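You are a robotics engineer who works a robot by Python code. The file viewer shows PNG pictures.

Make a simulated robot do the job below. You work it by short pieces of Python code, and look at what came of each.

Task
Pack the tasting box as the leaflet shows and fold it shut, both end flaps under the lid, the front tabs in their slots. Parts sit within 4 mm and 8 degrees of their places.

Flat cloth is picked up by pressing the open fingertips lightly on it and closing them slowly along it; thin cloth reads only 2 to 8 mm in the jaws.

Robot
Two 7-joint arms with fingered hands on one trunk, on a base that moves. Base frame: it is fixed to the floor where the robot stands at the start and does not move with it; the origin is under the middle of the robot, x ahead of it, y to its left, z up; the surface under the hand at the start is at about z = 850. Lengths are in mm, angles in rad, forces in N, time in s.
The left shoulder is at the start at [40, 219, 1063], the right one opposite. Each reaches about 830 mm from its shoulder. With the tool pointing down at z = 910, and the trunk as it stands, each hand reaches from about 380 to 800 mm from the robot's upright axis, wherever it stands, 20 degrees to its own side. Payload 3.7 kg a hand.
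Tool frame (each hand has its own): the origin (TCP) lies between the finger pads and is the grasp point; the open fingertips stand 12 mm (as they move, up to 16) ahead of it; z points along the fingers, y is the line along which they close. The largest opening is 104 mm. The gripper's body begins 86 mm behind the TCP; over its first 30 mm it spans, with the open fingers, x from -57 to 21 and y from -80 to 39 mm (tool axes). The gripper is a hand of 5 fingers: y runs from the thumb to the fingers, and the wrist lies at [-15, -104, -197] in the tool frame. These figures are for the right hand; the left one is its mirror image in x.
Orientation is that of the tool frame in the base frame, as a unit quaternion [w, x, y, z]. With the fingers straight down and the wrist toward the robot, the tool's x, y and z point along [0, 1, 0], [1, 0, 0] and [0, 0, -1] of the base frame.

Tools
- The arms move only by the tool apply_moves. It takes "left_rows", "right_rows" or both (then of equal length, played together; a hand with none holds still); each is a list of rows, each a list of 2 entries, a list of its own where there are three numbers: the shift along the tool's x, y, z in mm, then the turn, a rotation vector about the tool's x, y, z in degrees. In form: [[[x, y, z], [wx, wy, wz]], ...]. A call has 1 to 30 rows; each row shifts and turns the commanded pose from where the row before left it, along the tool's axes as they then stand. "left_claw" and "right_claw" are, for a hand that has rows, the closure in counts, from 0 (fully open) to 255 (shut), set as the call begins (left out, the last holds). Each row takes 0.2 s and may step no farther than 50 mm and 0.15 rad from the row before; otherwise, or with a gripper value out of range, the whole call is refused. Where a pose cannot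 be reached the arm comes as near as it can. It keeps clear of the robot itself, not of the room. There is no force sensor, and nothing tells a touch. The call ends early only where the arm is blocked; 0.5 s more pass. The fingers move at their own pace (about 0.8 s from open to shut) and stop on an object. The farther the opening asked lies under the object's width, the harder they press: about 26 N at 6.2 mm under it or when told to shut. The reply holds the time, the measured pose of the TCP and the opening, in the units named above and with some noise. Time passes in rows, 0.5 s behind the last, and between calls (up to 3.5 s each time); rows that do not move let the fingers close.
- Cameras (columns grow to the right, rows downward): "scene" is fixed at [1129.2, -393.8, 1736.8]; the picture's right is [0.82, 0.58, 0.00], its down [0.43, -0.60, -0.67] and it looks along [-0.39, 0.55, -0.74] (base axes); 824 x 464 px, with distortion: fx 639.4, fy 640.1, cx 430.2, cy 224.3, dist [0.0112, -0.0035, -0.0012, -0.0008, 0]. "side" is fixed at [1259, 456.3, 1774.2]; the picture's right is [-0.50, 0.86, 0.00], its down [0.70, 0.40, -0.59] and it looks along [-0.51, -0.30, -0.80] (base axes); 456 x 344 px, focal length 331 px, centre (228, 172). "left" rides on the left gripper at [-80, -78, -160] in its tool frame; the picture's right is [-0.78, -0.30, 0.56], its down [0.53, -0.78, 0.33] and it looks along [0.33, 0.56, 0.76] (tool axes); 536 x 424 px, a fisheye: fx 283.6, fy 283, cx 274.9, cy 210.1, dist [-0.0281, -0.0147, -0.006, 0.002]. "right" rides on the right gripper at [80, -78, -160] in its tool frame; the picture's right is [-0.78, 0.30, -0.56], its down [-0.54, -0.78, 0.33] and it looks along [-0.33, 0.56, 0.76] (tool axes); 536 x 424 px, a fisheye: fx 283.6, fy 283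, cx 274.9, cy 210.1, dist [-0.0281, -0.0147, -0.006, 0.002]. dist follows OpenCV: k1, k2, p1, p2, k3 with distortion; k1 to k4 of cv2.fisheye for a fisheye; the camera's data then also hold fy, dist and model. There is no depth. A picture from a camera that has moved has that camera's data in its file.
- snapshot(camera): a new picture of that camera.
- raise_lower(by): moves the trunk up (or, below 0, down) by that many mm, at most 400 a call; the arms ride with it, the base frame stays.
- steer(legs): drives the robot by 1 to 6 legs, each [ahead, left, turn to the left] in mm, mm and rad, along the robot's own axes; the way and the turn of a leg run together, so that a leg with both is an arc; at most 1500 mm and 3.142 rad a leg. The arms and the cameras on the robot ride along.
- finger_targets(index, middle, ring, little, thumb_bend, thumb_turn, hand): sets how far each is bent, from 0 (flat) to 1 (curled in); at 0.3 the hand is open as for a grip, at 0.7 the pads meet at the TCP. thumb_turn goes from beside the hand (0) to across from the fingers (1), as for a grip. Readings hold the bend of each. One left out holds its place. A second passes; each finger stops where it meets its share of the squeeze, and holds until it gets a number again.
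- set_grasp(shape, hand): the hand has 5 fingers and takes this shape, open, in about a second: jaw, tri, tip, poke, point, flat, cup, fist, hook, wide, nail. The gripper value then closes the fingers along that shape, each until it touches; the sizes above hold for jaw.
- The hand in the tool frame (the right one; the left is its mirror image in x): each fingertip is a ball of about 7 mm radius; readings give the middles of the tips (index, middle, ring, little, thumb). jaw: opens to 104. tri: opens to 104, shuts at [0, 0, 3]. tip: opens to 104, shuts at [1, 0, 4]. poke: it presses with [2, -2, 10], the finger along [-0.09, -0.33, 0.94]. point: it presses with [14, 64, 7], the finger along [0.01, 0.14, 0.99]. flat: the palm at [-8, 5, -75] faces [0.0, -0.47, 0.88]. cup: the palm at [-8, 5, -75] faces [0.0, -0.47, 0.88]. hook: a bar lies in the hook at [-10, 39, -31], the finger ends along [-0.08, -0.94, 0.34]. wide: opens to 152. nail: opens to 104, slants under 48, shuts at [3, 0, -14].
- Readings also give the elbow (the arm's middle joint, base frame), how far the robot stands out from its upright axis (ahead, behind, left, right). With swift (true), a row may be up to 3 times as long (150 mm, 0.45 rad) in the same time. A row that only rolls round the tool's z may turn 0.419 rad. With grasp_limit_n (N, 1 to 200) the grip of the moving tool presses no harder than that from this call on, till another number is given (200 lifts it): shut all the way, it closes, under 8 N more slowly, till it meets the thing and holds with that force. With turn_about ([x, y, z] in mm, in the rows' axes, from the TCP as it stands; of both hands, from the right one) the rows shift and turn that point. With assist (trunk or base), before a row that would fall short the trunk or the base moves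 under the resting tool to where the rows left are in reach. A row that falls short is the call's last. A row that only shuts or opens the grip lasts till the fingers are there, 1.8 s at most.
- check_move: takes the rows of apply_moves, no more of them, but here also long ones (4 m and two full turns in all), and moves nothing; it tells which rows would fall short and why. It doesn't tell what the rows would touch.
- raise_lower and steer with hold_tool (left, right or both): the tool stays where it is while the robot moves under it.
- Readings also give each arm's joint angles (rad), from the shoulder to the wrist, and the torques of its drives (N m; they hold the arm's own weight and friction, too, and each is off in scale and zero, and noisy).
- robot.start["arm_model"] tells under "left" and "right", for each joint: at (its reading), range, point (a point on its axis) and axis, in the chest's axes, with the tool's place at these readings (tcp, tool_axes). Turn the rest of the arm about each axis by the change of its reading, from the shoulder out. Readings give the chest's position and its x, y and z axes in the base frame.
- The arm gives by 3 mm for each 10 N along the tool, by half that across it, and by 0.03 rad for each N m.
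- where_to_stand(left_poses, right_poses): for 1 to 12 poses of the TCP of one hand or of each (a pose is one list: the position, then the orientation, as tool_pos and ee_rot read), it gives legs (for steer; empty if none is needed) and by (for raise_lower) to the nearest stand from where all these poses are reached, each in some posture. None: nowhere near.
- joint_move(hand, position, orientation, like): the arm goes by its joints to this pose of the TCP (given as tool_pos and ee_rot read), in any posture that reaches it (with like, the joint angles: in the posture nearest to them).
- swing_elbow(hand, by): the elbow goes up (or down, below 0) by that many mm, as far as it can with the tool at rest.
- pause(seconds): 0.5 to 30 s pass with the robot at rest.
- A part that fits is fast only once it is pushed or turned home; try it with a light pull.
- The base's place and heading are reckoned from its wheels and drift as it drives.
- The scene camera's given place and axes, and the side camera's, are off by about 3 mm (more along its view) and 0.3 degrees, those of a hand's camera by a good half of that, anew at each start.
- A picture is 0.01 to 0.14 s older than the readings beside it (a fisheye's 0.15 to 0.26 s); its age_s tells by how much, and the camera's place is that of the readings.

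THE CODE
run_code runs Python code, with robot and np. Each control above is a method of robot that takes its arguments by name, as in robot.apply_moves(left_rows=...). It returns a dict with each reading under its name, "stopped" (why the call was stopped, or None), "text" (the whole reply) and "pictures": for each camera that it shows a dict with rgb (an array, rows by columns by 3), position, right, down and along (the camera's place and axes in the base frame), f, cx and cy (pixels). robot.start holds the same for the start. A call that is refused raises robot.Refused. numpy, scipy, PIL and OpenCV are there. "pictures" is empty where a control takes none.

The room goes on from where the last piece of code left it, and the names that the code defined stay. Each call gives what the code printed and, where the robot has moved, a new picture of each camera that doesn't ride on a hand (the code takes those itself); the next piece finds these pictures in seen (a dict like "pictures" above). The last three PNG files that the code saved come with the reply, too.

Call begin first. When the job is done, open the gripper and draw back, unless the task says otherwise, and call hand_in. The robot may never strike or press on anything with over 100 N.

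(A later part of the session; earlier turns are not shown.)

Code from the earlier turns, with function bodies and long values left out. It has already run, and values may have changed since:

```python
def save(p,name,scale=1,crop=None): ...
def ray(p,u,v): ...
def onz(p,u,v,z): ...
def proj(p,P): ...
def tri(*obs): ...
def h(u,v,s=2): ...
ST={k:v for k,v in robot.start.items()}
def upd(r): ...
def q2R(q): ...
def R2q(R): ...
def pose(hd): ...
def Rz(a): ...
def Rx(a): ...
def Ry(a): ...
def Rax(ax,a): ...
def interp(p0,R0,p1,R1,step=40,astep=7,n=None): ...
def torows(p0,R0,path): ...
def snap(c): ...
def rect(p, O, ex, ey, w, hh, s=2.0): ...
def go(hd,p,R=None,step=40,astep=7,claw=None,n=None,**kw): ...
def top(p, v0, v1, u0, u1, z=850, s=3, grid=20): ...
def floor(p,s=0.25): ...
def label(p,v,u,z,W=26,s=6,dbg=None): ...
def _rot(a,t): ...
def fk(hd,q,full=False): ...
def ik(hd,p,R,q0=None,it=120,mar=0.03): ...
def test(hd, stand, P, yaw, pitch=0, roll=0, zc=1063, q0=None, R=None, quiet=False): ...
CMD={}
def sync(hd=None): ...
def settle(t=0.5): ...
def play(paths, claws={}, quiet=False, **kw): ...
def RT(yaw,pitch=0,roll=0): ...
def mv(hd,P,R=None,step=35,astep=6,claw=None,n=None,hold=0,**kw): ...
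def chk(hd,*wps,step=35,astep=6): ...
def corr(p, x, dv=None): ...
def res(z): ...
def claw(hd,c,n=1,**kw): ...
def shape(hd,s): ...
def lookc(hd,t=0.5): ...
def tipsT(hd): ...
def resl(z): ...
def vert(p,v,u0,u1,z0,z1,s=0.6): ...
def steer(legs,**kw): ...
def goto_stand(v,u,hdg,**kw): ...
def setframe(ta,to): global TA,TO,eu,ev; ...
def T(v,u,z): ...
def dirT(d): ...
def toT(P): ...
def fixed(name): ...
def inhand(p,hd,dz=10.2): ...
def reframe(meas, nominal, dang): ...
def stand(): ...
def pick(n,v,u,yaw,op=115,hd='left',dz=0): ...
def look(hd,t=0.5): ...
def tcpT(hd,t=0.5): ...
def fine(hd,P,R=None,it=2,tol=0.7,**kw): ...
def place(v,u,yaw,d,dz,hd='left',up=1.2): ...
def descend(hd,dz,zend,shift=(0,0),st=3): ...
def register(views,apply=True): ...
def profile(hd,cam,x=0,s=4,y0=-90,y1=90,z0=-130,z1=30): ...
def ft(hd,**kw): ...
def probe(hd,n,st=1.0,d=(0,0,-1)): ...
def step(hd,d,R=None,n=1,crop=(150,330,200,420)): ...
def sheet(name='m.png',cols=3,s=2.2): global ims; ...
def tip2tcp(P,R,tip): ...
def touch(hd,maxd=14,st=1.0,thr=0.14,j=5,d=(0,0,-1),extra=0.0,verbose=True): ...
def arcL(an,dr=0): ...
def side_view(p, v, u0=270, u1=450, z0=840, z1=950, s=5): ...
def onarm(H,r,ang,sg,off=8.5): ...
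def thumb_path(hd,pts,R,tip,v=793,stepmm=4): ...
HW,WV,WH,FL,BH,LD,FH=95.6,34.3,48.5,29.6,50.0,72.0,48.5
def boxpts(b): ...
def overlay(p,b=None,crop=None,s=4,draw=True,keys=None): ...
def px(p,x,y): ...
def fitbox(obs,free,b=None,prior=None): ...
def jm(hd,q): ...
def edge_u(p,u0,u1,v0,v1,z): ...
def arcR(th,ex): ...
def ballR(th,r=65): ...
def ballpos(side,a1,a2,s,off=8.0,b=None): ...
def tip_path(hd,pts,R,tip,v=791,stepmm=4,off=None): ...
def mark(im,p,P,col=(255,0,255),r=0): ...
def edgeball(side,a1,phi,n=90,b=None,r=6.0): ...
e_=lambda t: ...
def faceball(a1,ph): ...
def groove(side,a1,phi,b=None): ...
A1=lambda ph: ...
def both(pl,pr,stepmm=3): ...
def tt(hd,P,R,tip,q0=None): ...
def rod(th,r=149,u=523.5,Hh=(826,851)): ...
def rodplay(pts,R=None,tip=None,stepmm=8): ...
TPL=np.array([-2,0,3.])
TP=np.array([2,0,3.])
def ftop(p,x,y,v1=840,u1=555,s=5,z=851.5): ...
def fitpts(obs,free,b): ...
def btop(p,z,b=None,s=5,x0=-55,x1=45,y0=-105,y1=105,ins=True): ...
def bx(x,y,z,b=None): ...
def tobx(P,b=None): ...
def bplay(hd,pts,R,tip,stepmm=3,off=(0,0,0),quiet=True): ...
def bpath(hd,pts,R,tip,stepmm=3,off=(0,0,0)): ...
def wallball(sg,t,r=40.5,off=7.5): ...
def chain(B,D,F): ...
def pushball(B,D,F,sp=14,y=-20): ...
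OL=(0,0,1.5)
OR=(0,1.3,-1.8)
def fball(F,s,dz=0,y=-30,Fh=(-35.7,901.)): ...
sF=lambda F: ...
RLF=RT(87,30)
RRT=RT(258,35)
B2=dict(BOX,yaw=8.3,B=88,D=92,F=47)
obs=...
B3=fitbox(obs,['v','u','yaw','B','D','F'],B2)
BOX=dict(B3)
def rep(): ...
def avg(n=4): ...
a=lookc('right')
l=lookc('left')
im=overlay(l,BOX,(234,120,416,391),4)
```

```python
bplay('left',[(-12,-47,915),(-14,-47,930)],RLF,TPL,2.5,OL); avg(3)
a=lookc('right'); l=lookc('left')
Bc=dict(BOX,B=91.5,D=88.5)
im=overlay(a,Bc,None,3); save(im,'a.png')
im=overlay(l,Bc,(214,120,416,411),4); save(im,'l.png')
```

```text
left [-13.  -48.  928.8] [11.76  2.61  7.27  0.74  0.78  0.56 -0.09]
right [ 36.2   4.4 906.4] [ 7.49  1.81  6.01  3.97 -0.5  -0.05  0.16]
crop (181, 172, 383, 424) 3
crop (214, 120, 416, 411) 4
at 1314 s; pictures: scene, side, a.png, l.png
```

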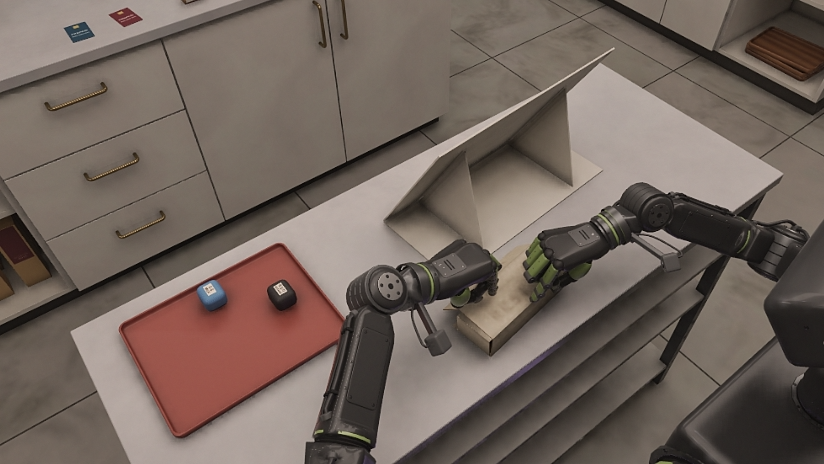

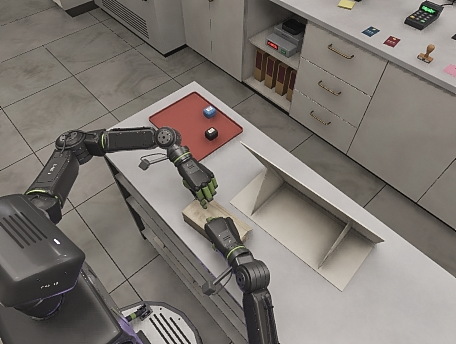

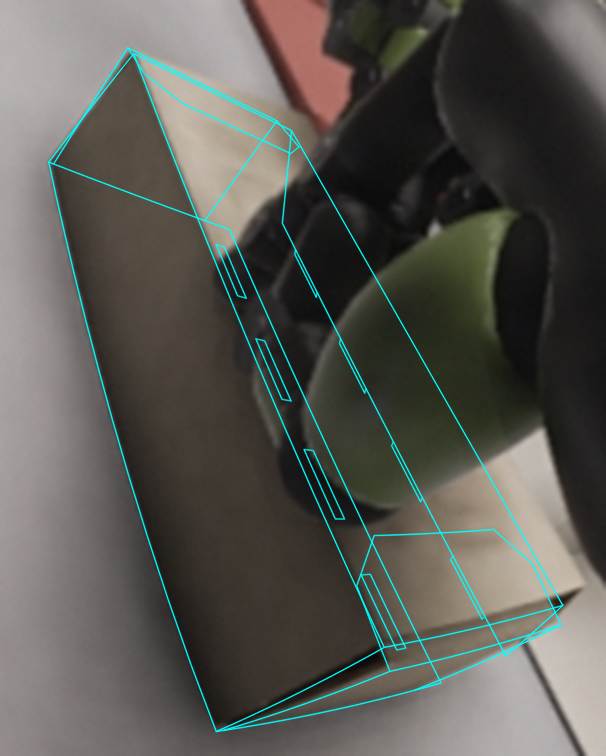

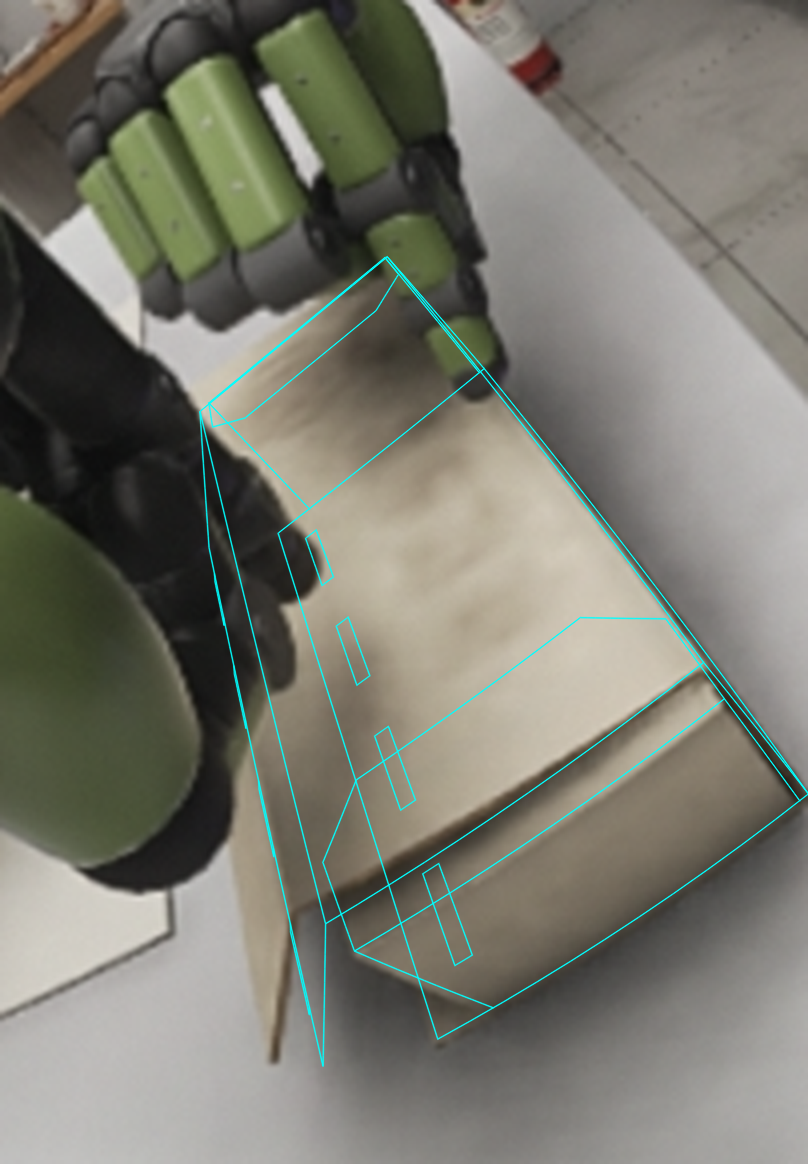

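```python
obs=[(l,'fL',440,1047),(l,'BL',703,666),(l,'DL',294,912),(l,'FL',274,1062),(l,'BR',386,258),(a,'bL',50,163),(a,'BL',133,52),(a,'bR',217,731),(a,'BR',386,646),(a,'DR',583,587)]
B4=fitbox(obs,['v','u','yaw','B','D','F'],Bc)
print(chain(B4['B'],B4['D'],B4['F']),BH,LD)
for P in [(-70,-30,930),(-70,-12,890),(-55,-12,875),(-44,-12,872)]:
    tt('left',tuple(bx(*P).round()),RLF,TPL)
# hand outline points in box coords for the tip at (-44,-12,872)
c=tip2tcp(bx(-44,-12,872),RLF,TPL)
print([tobx(c+dirT(RLF@np.array(t))).round() for t in ST['left_fingertips']])
for t in [(-23,41,-40),(58,41,-40),(-23,-55,-60),(58,-55,-90),(-23,-30,-30)]: print(t,tobx(c+dirT(RLF@np.array(t,float))).round(),(c+dirT(RLF@np.array(t,float))).round())
```

```text
{'v': 784.5, 'u': 445.2, 'yaw': 8.5, 'L1': 82.1, 'L2': 90, 'R1': 84.5, 'R2': 91, 'B': 91.7, 'D': 82.5, 'F': 52.6} res [-0.8 -1.2 -0.2  0.1  0.9 -0.5 -0.  -0.  -0.3  0.2 -0.4 -0.7  0.4  0.3  0.2 -0.8 -0.1 -0.7  0.5  0.2]
(array([ 34.82, 900.98]), array([-36.81, 908.25]), array([-72.07, 870.71])) 50.0 72.0
left (np.float64(720.0), np.float64(406.0), np.float64(930.0)) OK [ 1.18  0.63 -0.97  1.42  2.17 -1.19 -1.04] mg 0.69 wrist [ 693.  217. 1051.] cam [ 790.  253. 1032.]
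left (np.float64(717.0), np.float64(424.0), np.float64(890.0)) OK [ 1.12  0.59 -0.99  1.39  2.14 -1.15 -1.1 ] mg 0.72 wrist [ 690.  235. 1011.] cam [787. 271. 992.]
left (np.float64(732.0), np.float64(426.0), np.float64(875.0)) OK [ 1.08  0.62 -1.01  1.46  2.13 -1.1  -1.1 ] mg 0.73 wrist [705. 237. 996.] cam [802. 273. 977.]
left (np.float64(743.0), np.float64(428.0), np.float64(872.0)) OK [ 1.07  0.65 -1.02  1.52  2.13 -1.07 -1.08] mg 0.73 wrist [716. 239. 993.] cam [813. 275. 974.]
[array([-44., -11., 872.]), array([-60., -36., 914.]), array([-78., -41., 918.]), array([-92., -43., 924.]), array([-45., -37., 908.])]
(-23, 41, -40) [-21.  -2. 930.] [765. 440. 930.]
(58, 41, -40) [-100.   14.  930.] [684. 445. 930.]
(-23, -55, -60) [-39. -94. 899.] [760. 347. 899.]
(58, -55, -90) [-121.  -92.  925.] [678. 337. 925.]
(-23, -30, -30) [-32. -58. 886.] [762. 384. 886.]
at 1314 s; pictures: none, as the robot has not moved
```

```python
BOX=dict(B4)
YL=-18
def pb(Fa,s,zh,xh=-37.2,off=7.5):
    q=np.array([xh,zh])+s*e_(180+Fa)+off*e_(90+Fa); return (q[0],YL,q[1])
bplay('left',[(-62,-47,930),(-62,YL,925),pb(46.8,22,908.3,-36.8,12)],RLF,TPL,6,OL); settle(0.5)
rep()
pts=[pb(Fa,22-7.5*np.radians(Fa-46.8),zh) for Fa,zh in[(46.8,908.3),(52,907.5),(57,906.8),(62,906)]]
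print(np.round(pts,1))
bplay('left',pts,RLF,TPL,1.2,OL); avg(2)
a=lookc('right'); l=lookc('left')
Bc=dict(BOX,D=84.3,F=66)
im=overlay(a,Bc,None,3); save(im,'a.png')
im=overlay(l,Bc,None,4); save(im,'l.png')
```

```text
left [-59.4 -18.  900.4] [14.08  2.09  7.18  1.18  0.83  0.45 -0.06] | right [ 34.7   5.9 904.8] [ 8.2   0.94  6.71  3.91 -0.48  0.48  0.21] | 
[[-57.7 -18.  897.4]
 [-56.2 -18.  895.3]
 [-54.7 -18.  893.6]
 [-53.2 -18.  891.9]]
left [-51.7 -19.2 892. ] [13.16  2.08  6.92  1.56  0.95  0.24 -0.04]
right [ 34.5   5.5 904.6] [ 8.09  0.77  6.62  4.38 -0.31  0.3   0.21]
crop (183, 171, 389, 424) 3
crop (254, 126, 489, 388) 4
at 1323 s; pictures: scene, side, a.png, l.png
```

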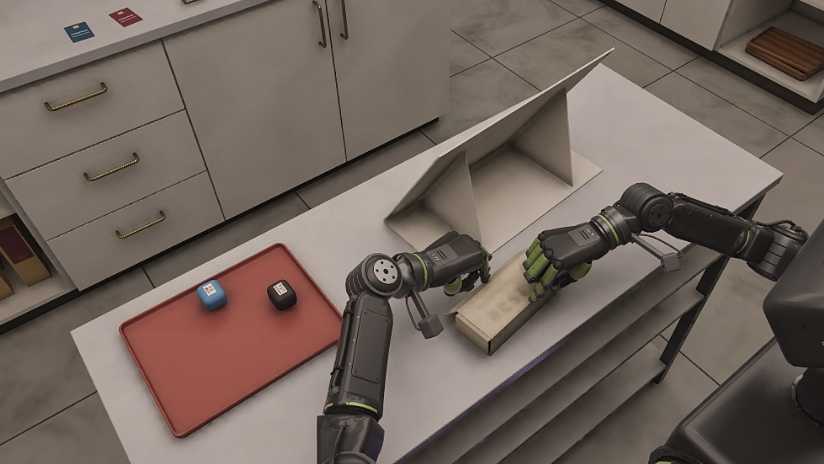

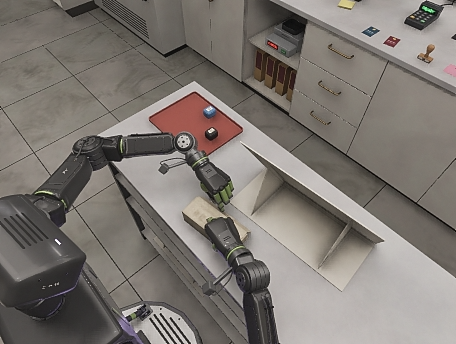

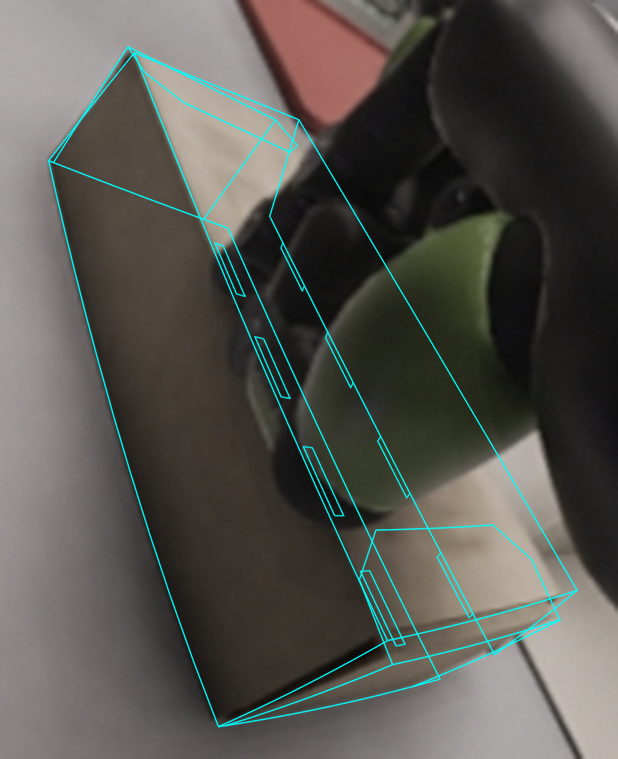

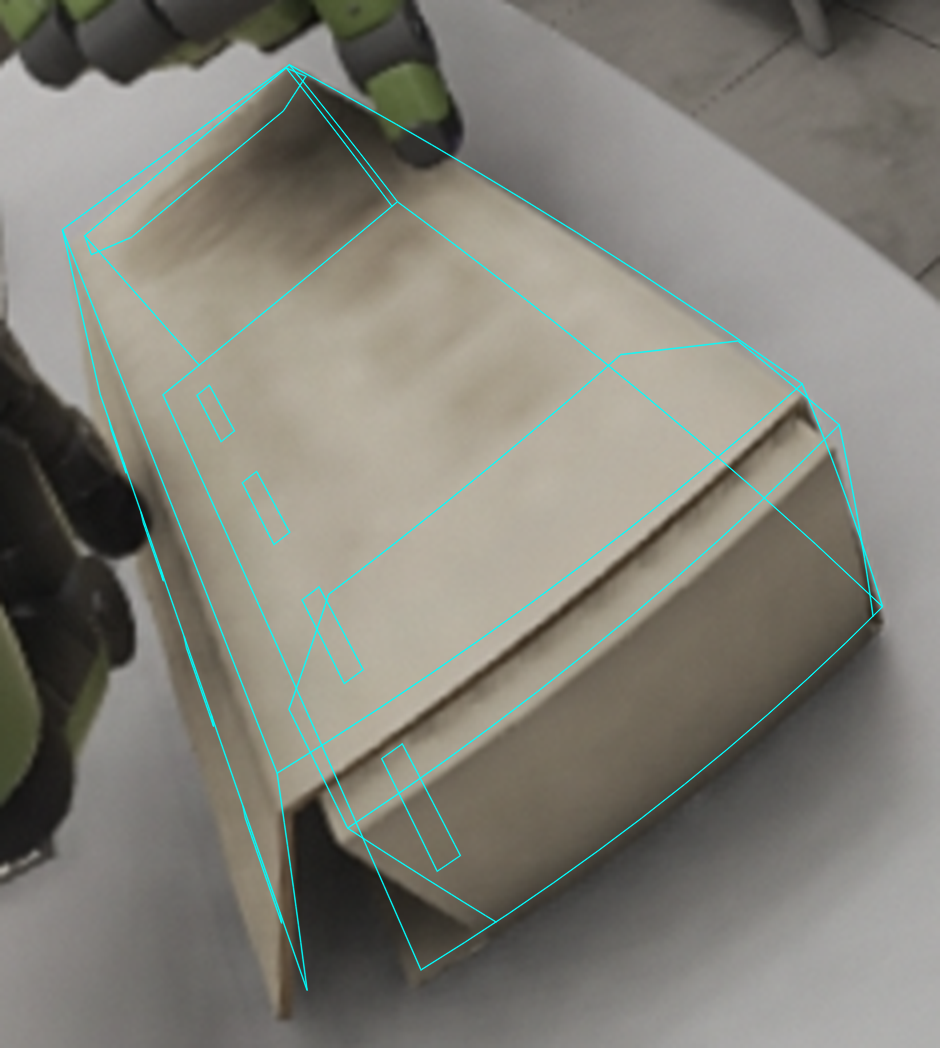

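```python
obs=[(l,'fL',412,985),(l,'BL',804,395),(l,'DL',283,812),(l,'FL',283,1017),(l,'BR',290,68),(l,'bL',880,625),(a,'bL',50,163),(a,'BL',133,52),(a,'bR',217,726),(a,'BR',384,640),(a,'DR',562,594)]
B5=fitbox(obs,['v','u','yaw','B','D','F'],Bc)
ch=chain(B5['B'],B5['D'],B5['F']); print(ch, B5['B']+B5['D']+B5['F']-180)
im=overlay(l,B5,(214,126,489,408),4); mark(im,l,tipsT('left')[0],r=7); save(im,'l.png')
```

```text
{'v': 783.3, 'u': 443.7, 'yaw': 8.2, 'L1': 82.1, 'L2': 90, 'R1': 84.5, 'R2': 91, 'B': 91.3, 'D': 88.3, 'F': 57.2} res [-0.2 -0.9 -1.   0.8  1.2 -1.8 -0.  -0.  -0.1 -0.4 -0.4 -0.9  0.8 -1.2  1.3 -0.1  0.5 -2.   0.4 -2.2  0.   0.5]
(array([ 35.17, 900.99]), array([-36.83, 901.49]), array([-65.03, 858.4 ])) 56.80000000000001
crop (214, 126, 489, 408) 4
at 1323 s; pictures: l.png
```

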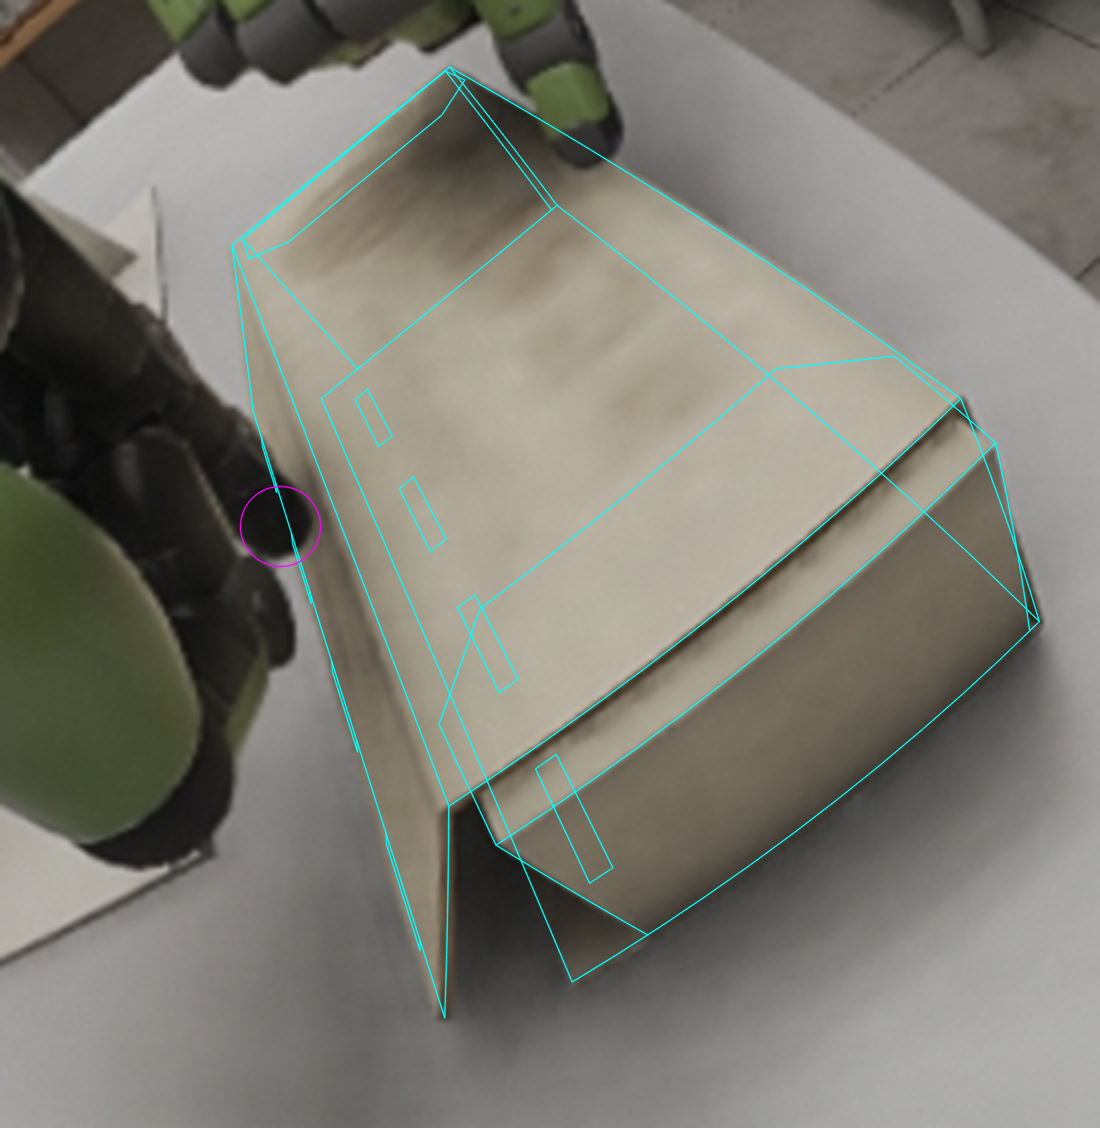

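```python
def lfit(p,pts,b,free=('D','F')):
    return fitbox([(p,k,x,y) for k,(x,y) in pts.items()],list(free),b)
bplay('left',[(-52.6,YL,888),(-52.0,YL,885)],RLF,TPL,1.2,OL); avg(2)
l1=lookc('left')
Bc=dict(B5,F=70)
im1=overlay(l1,Bc,(254,250,420,416),5)
bplay('left',[(-51.6,YL,889.5)],RLF,TPL,1.0,OL); avg(2)
l=lookc('left'); a=lookc('right')
im2=overlay(l,Bc,(254,250,420,416),5)
save(np.hstack([im1,im2]),'l.png')
im=overlay(a,Bc,None,3); save(im,'a.png')
```

```text
left [-51.8 -18.3 884.2] [12.81  2.13  6.64  1.79  0.92  0.2  -0.02]
right [ 35.4   4.8 904.5] [ 8.34  1.14  6.8   4.76 -0.37  0.26  0.22]
crop (254, 250, 420, 416) 5
left [-50.  -17.9 890. ] [12.54  1.84  6.82  1.83  1.08  0.11  0.02]
right [ 35.7   4.7 904.5] [ 8.04  1.34  6.86  3.85 -0.51  0.33  0.14]
crop (254, 250, 420, 416) 5
crop (185, 171, 385, 424) 3
at 1329 s; pictures: scene, side, l.png, a.png
```

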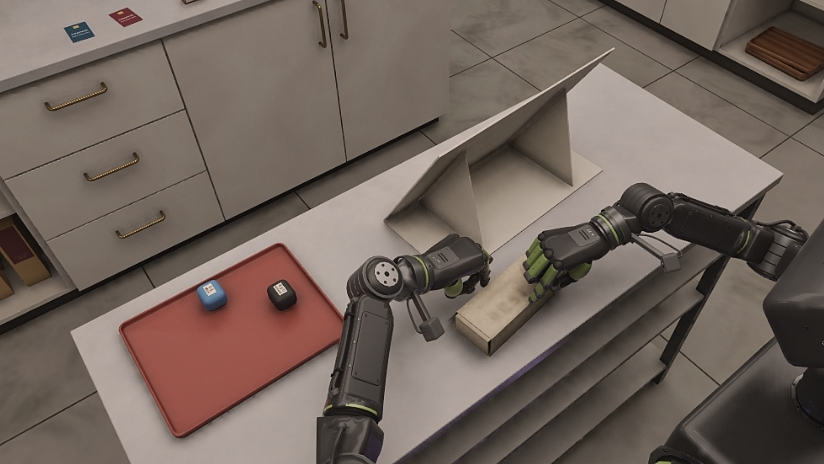

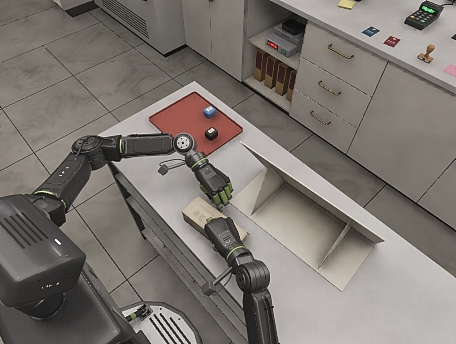

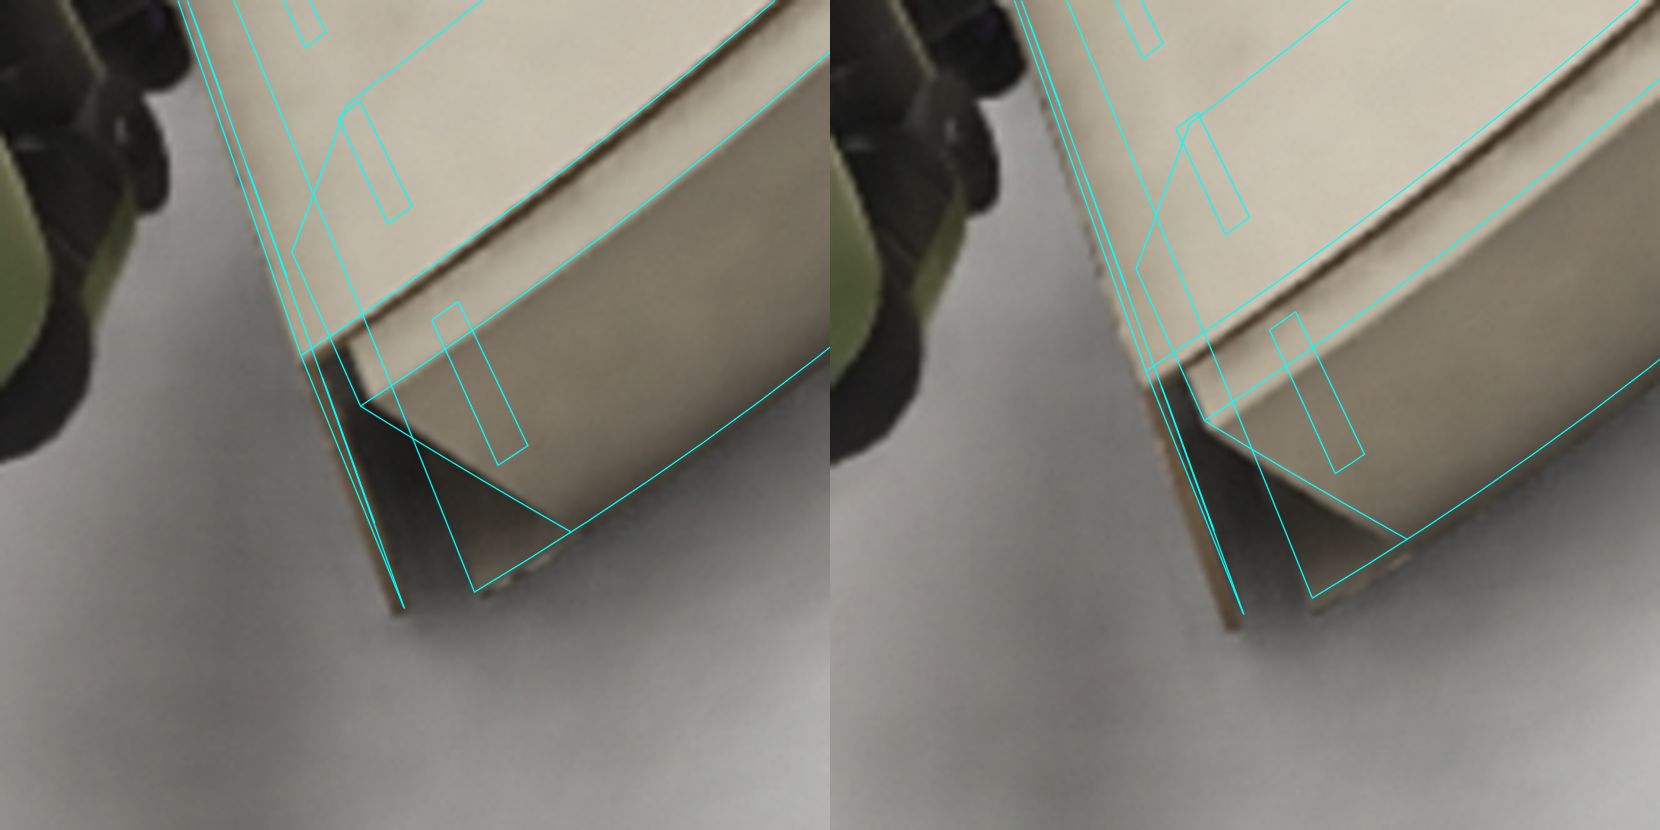

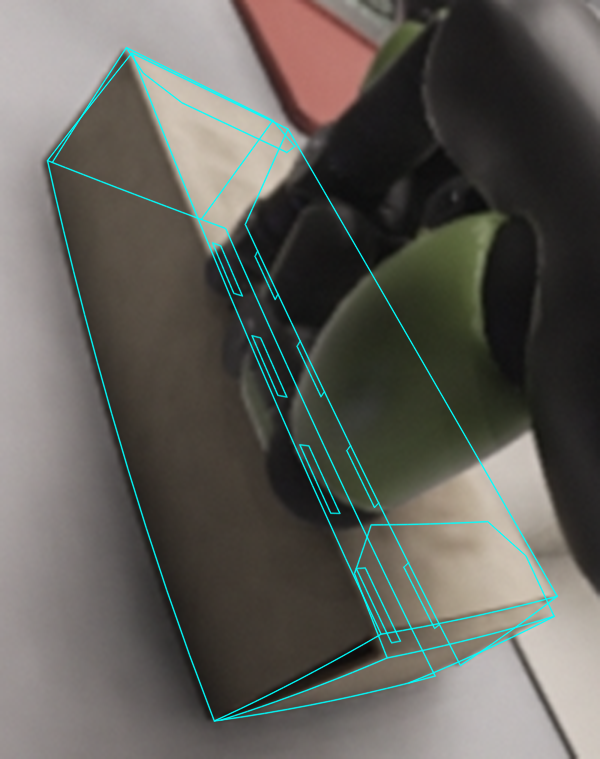

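```python
YL=-4
bplay('left',[(-52.3,-14,885),(-54.1,YL,877.5)],RLF,TPL,2,OL)
bplay('right',[(39,8,906.5),(41,8,908),(43.5,8,908.8)],RRT,TP,0.8,OR); avg(2)
l1=lookc('left'); a1=lookc('right')
Bc=dict(B5,F=70,B=90,D=90)
im1=overlay(l1,Bc,(254,130,500,424),3)
bplay('left',[(-54.1,YL,883.5)],RLF,TPL,1.0,OL); avg(2)
l=lookc('left'); a=lookc('right')
im2=overlay(l,Bc,(254,130,500,424),3)
save(np.hstack([im1,im2]),'l.png')
im=overlay(a,Bc,(180,160,390,424),3); im1=overlay(a1,Bc,(180,160,390,424),3); save(np.hstack([im1,im]),'a.png')
```

```text
left [-53.   -7.8 877.3] [13.36  1.82  7.07  1.47  0.9   0.32 -0.03]
right [ 42.    3.3 905.6] [9.98 0.2  9.5  5.68 0.36 1.05 0.26]
crop (254, 130, 500, 424) 3
left [-52.8  -1.7 883.8] [13.34  1.94  6.97  1.38  0.85  0.33 -0.02]
right [ 41.8   2.9 905.9] [9.58 0.6  9.65 5.69 0.25 1.05 0.27]
crop (254, 130, 500, 424) 3
crop (180, 160, 390, 424) 3
crop (180, 160, 390, 424) 3
at 1340 s; pictures: scene, side, l.png, a.png
```

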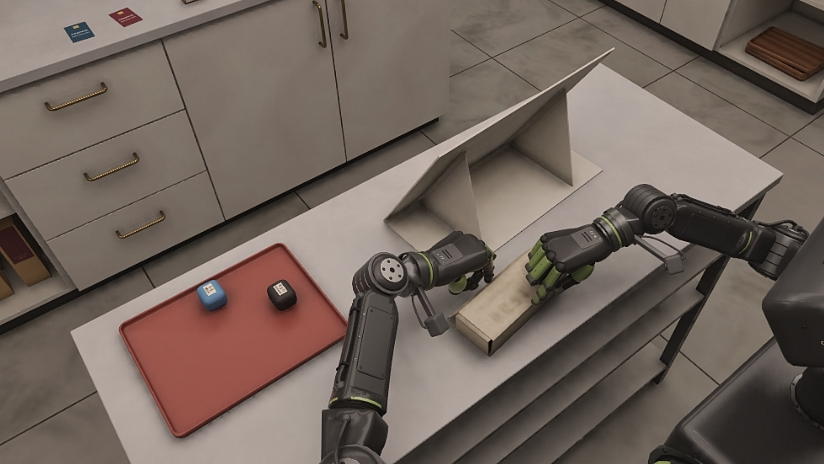

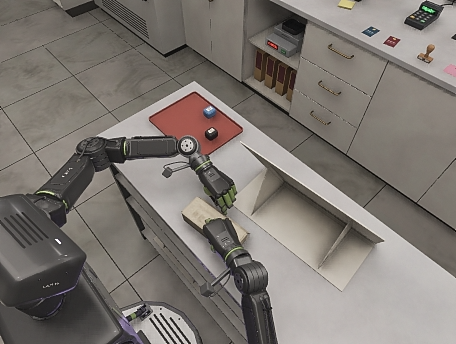

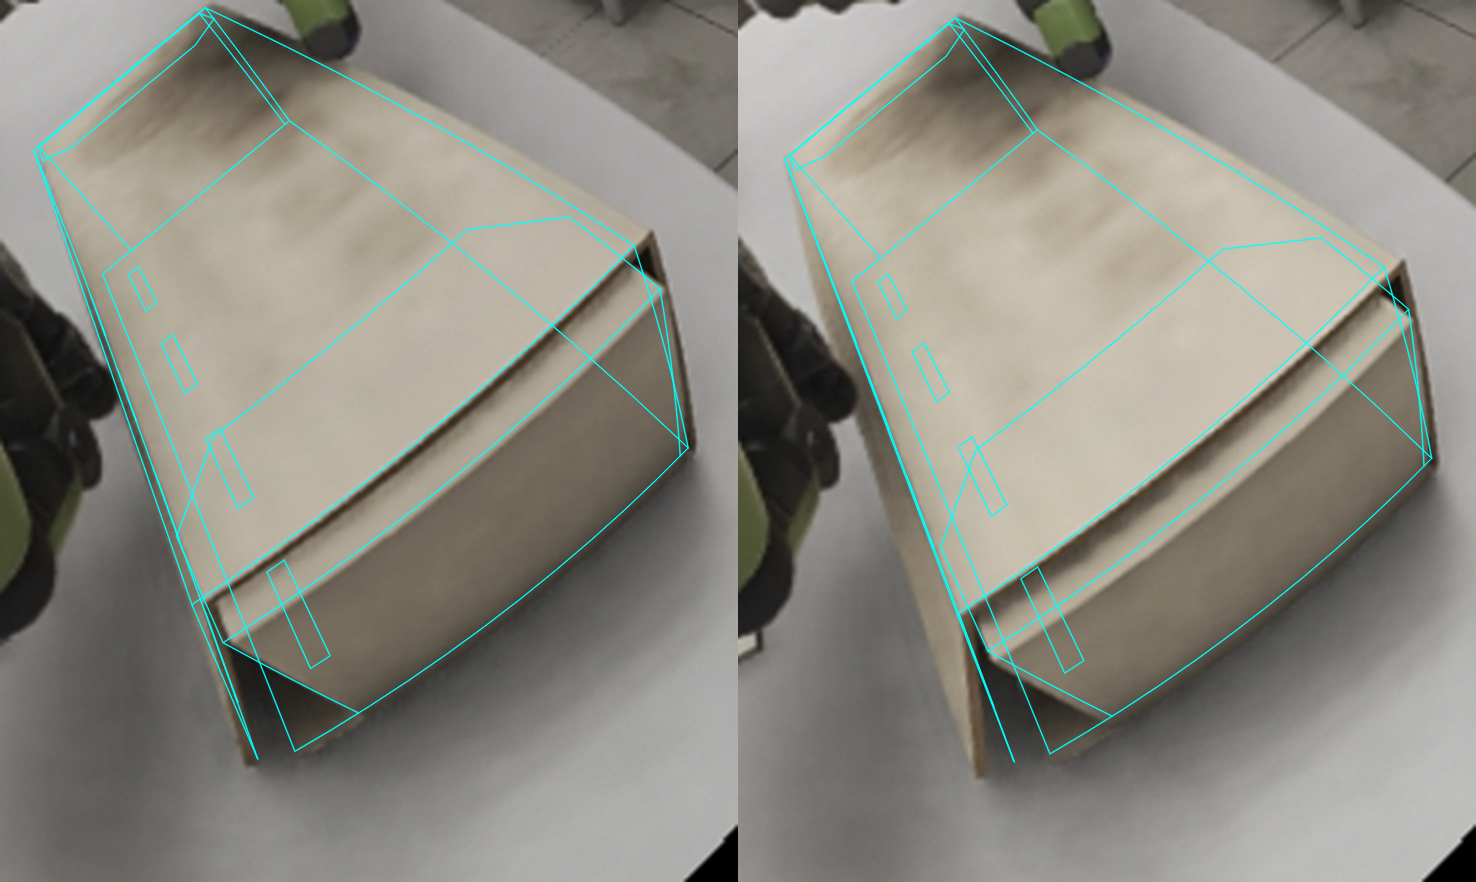

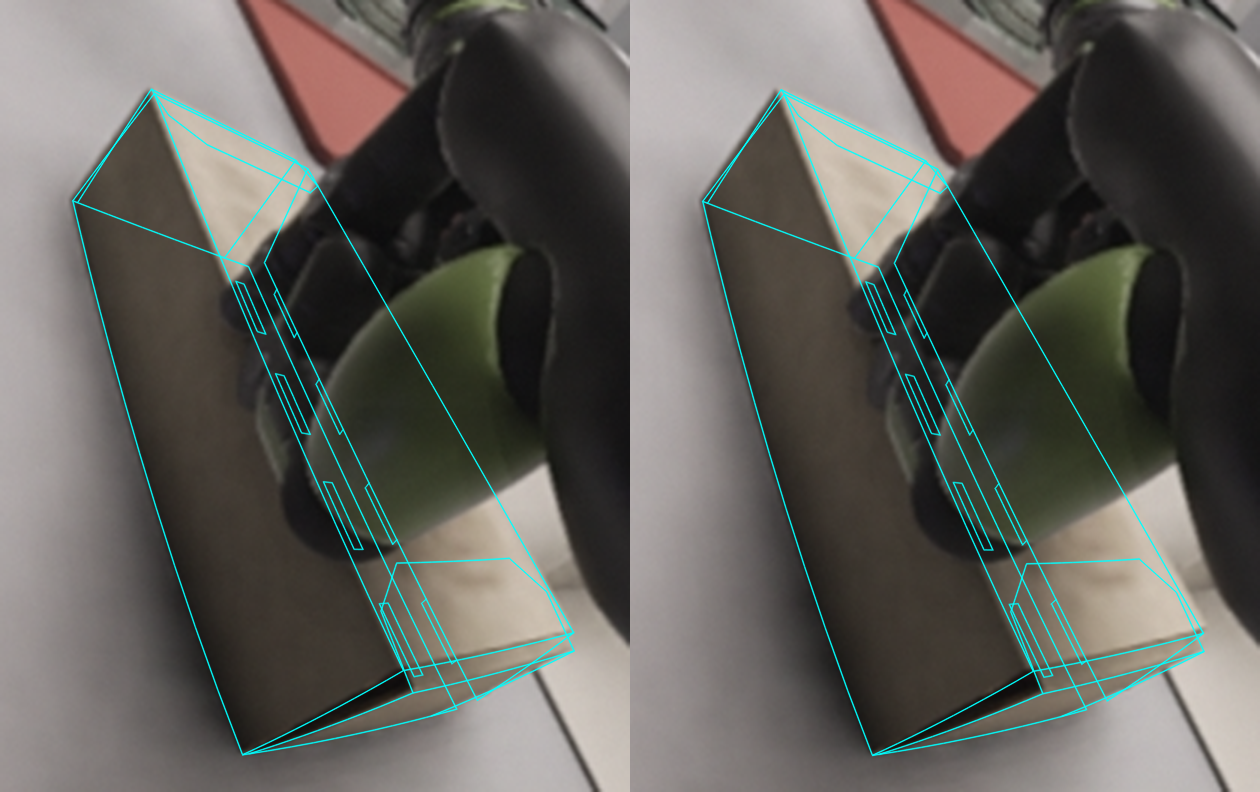

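```python
obs=[(l,'fL',1057-738,765),(l,'BL',1405-738,259),(l,'DL',963-738,612),(l,'FL',981-738,777),(l,'BR',957-738,17),(l,'bL',1437-738,463),(l,'DR',784-738,157),(a,'bL',704-630,201),(a,'BL',780-630,93),(a,'bR',873-630,755),(a,'BR',1031-630,669),(a,'DR',1204-630,626)]
B6=fitbox(obs,['v','u','yaw','B','D','F'],Bc)
ch=chain(B6['B'],B6['D'],B6['F']); print(ch, B6['B']+B6['D']+B6['F']-180)
obs=[(l1,'fL',303,760),(l1,'BL',653,231),(l1,'DL',200,603),(l1,'FL',250,766),(l1,'BR',209,8),(l1,'bL',695,452),(a1,'bL',74,201),(a1,'BL',150,93),(a1,'bR',243,755),(a1,'BR',402,669),(a1,'DR',569,630)]
B7=fitbox(obs,['v','u','yaw','B','D','F'],Bc)
ch=chain(B7['B'],B7['D'],B7['F']); print(ch, B7['B']+B7['D']+B7['F']-180)
print(tobx(bx(-52.8,-4,883.8),B6))
```

```text
{'v': 782.9, 'u': 442.0, 'yaw': 8.7, 'L1': 82.1, 'L2': 90, 'R1': 84.5, 'R2': 91, 'B': 88.0, 'D': 90.7, 'F': 62.6} res [-1.  -1.3 -2.1  0.6  1.2 -0.4 -0.  -0.1 -0.1  0.1 -0.3 -0.6 -0.5 -0.4 -0.9 -0.9 -0.6 -1.3  0.6 -1.8 -0.7 -1.1  0.  -0.6]
(array([ 38.04, 900.97]), array([-33.94, 902.6 ]), array([-58.67, 857.43])) 61.29999999999998
{'v': 783.2, 'u': 442.5, 'yaw': 8.7, 'L1': 82.1, 'L2': 90, 'R1': 84.5, 'R2': 91, 'B': 88.1, 'D': 91.3, 'F': 66.7} res [-1.2 -1.2 -1.6  2.   1.8 -0.7 -0.  -0.1 -0.7 -0.5 -0.8 -1.2 -1.1 -0.9 -0.7 -1.3  0.5 -1.5 -0.9 -0.8  0.9 -1.1]
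(array([ 37.96, 900.97]), array([-34.04, 901.73]), array([-54.9 , 854.64])) 66.09999999999997
[-50.75  -0.89 883.8 ]
at 1340 s; pictures: none, as the robot has not moved
```

```python
BOX=dict(B6); YL=0
bplay('right',[(44.8,11,908.8)],RRT,TP,0.8,OR)
bplay('left',[(-54.1,YL,881.1)],RLF,TPL,1.5,OL)
bplay('left',[(-49.4,YL,882.4),(-46.4,YL,885.1),(-44.5,YL,887.2),(-43.4,YL,888.7)],RLF,TPL,1.0,OL); rep()
l=lookc('left'); a=lookc('right')
Bc=dict(BOX,B=88.5,D=90.5,F=82)
im1=overlay(l,Bc,(254,130,500,424),3,draw=False)
im2=overlay(l,Bc,(254,130,500,424),3)
save(np.hstack([im1,im2]),'l.png')
im=overlay(a,Bc,(180,160,390,424),3); save(im,'a.png'); avg(2)
```

```text
left [-41.2  -8.6 887.7] [13.02  1.67  6.98  2.23  1.15  0.1   0.09] | right [ 42.6   5.2 906.6] [ 9.52  1.08  9.43  4.79 -0.08  0.97  0.22] | 
crop (254, 130, 500, 424) 3
crop (254, 130, 500, 424) 3
crop (180, 160, 390, 424) 3
left [-41.4 -10.  889.4] [12.96  1.8   6.81  1.92  1.   -0.01  0.  ]
right [ 42.6   5.4 906.6] [ 9.41  0.75  9.25  5.04 -0.07  0.96  0.24]
at 1347 s; pictures: scene, side, l.png, a.png
```

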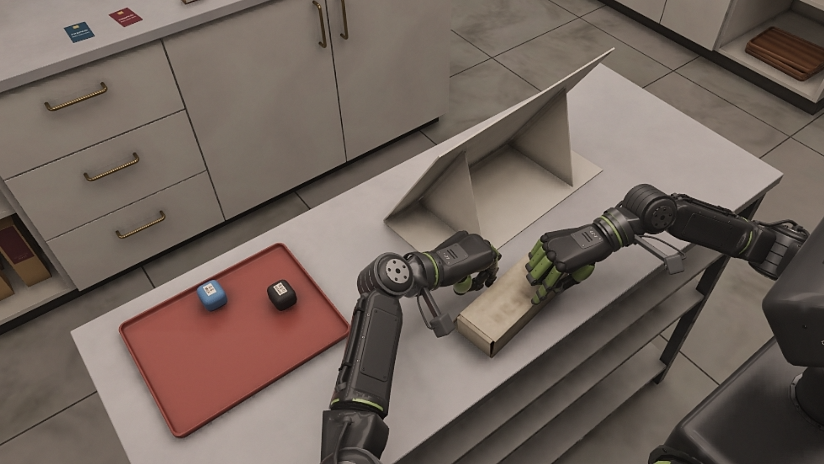

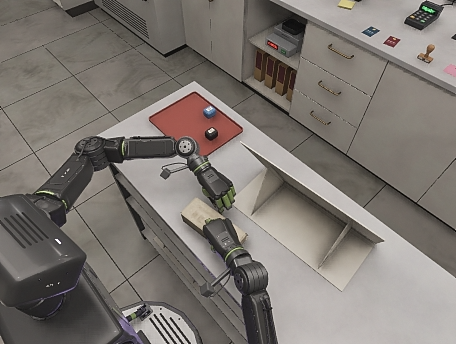

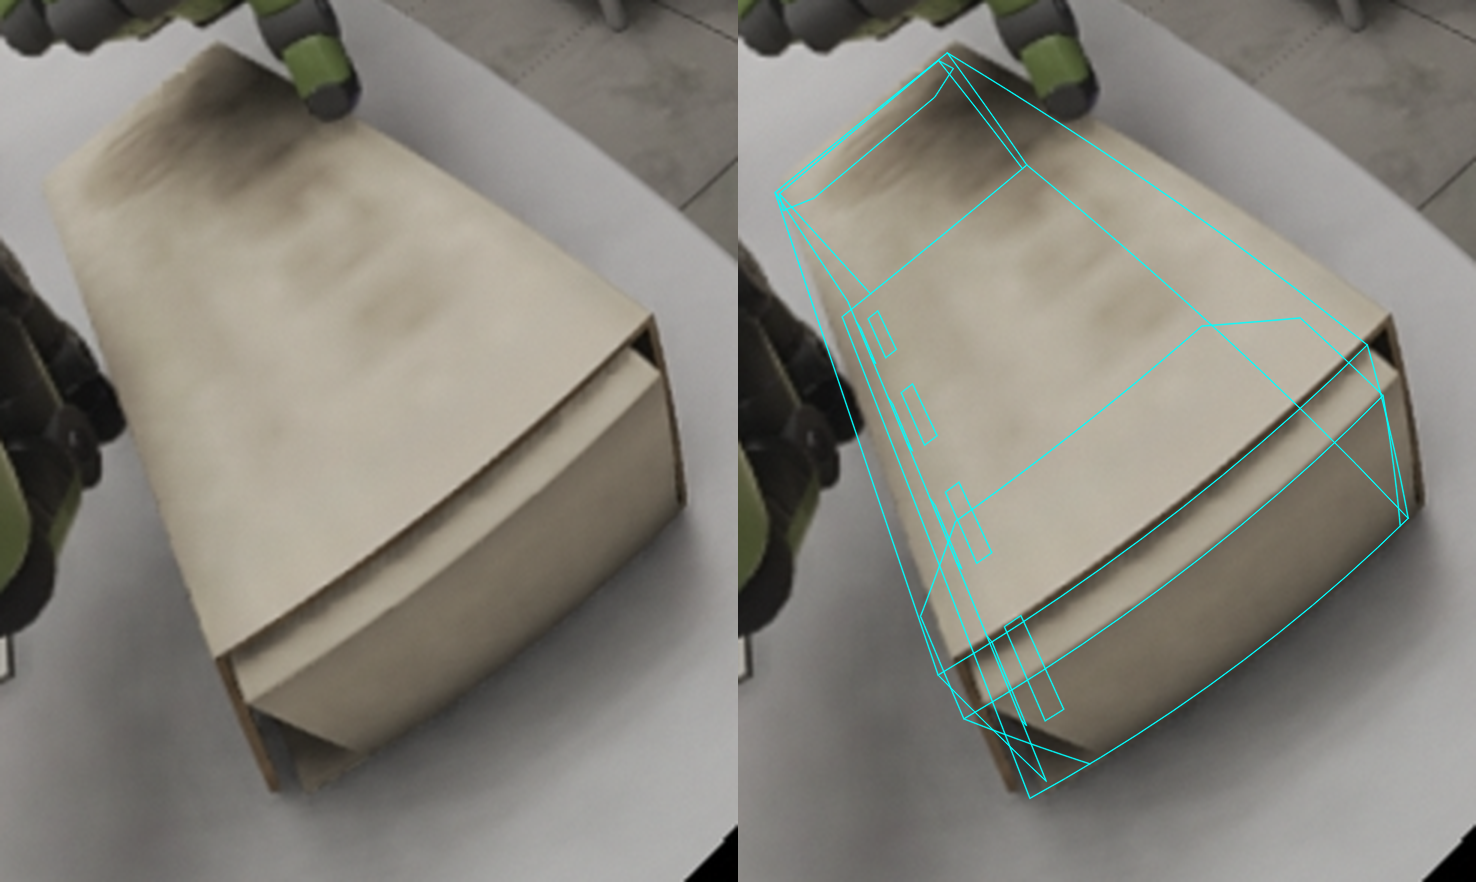

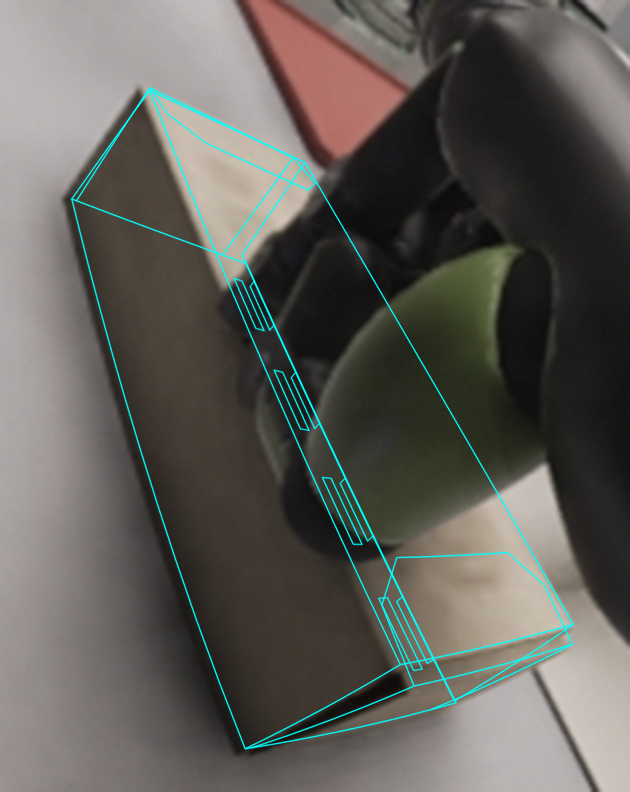

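```python
obs=[(l,'fL',310,791),(l,'BL',652,314),(l,'DL',217,658),(l,'FL',274,791),(l,'BR',217,42),(l,'bL',684,504),(l,'DR',41,180),(a,'bL',65,199),(a,'BL',141,90),(a,'bR',240,752),(a,'BR',393,669),(a,'DR',566,624)]
B8=fitbox(obs,['v','u','yaw','B','D','F'],Bc)
ch=chain(B8['B'],B8['D'],B8['F']); print(ch, B8['B']+B8['D']+B8['F']-180)
print(tobx(bx(-41.4,-4,888.7),B8),tobx(bx(42.6,5,906.6),B8))
print(ST['left_fingertips'],[k for k in ST if 'left' in k]); print(tobx(toT(pose('left')[0])),tobx(toT(CMD['left'][0])))
im1=overlay(l,B8,(290,320,400,410),7,draw=False); im2=overlay(l,B8,(290,320,400,410),7)
save(np.hstack([im1,im2]),'l.png')
s=fixed('scene'); sd=fixed('side')
save(np.hstack([overlay(s,B8,(440,240,560,360),6,draw=False),overlay(s,B8,(440,240,560,360),6)]),'s.png')
```

```text
{'v': 785.6, 'u': 442.7, 'yaw': 9.1, 'L1': 82.1, 'L2': 90, 'R1': 84.5, 'R2': 91, 'B': 87.3, 'D': 90.7, 'F': 71.1} res [-0.8 -0.6 -1.2  2.1  1.9 -1.2 -0.1 -0.2 -0.4  1.4 -0.8 -0.4  0.2  1.  -0.6 -0.9 -0.9 -1.4 -0.6 -0.3 -0.9 -0.2  1.7 -0.4]
(array([ 38.66, 900.94]), array([-33.3 , 903.46]), array([-51.67, 855.35])) 69.1
[-44.2   -3.98 888.7 ] [ 39.86   4.44 906.6 ]
[[-3.7, -7.2, -1.8], [9.0, -2.6, -46.7], [25.4, -7.3, -54.5], [38.6, -9.0, -61.9], [-5.8, -3.1, -41.5]] ['left_tool_pos', 'left_ee_rot', 'left_gripper_width', 'left_shape', 'left_bend', 'left_fingertips', 'left_joint angles', 'left_joint torques', 'left_elbow', 'trunk travel left (down, up)', "left joints allow a turn about the tool's z of"]
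[-44.05  -2.37 891.5 ] [-45.66  -1.06 892.8 ]
crop (290, 320, 400, 410) 7
crop (290, 320, 400, 410) 7
crop (440, 240, 560, 360) 6
crop (440, 240, 560, 360) 6
at 1347 s; pictures: l.png, s.png
```

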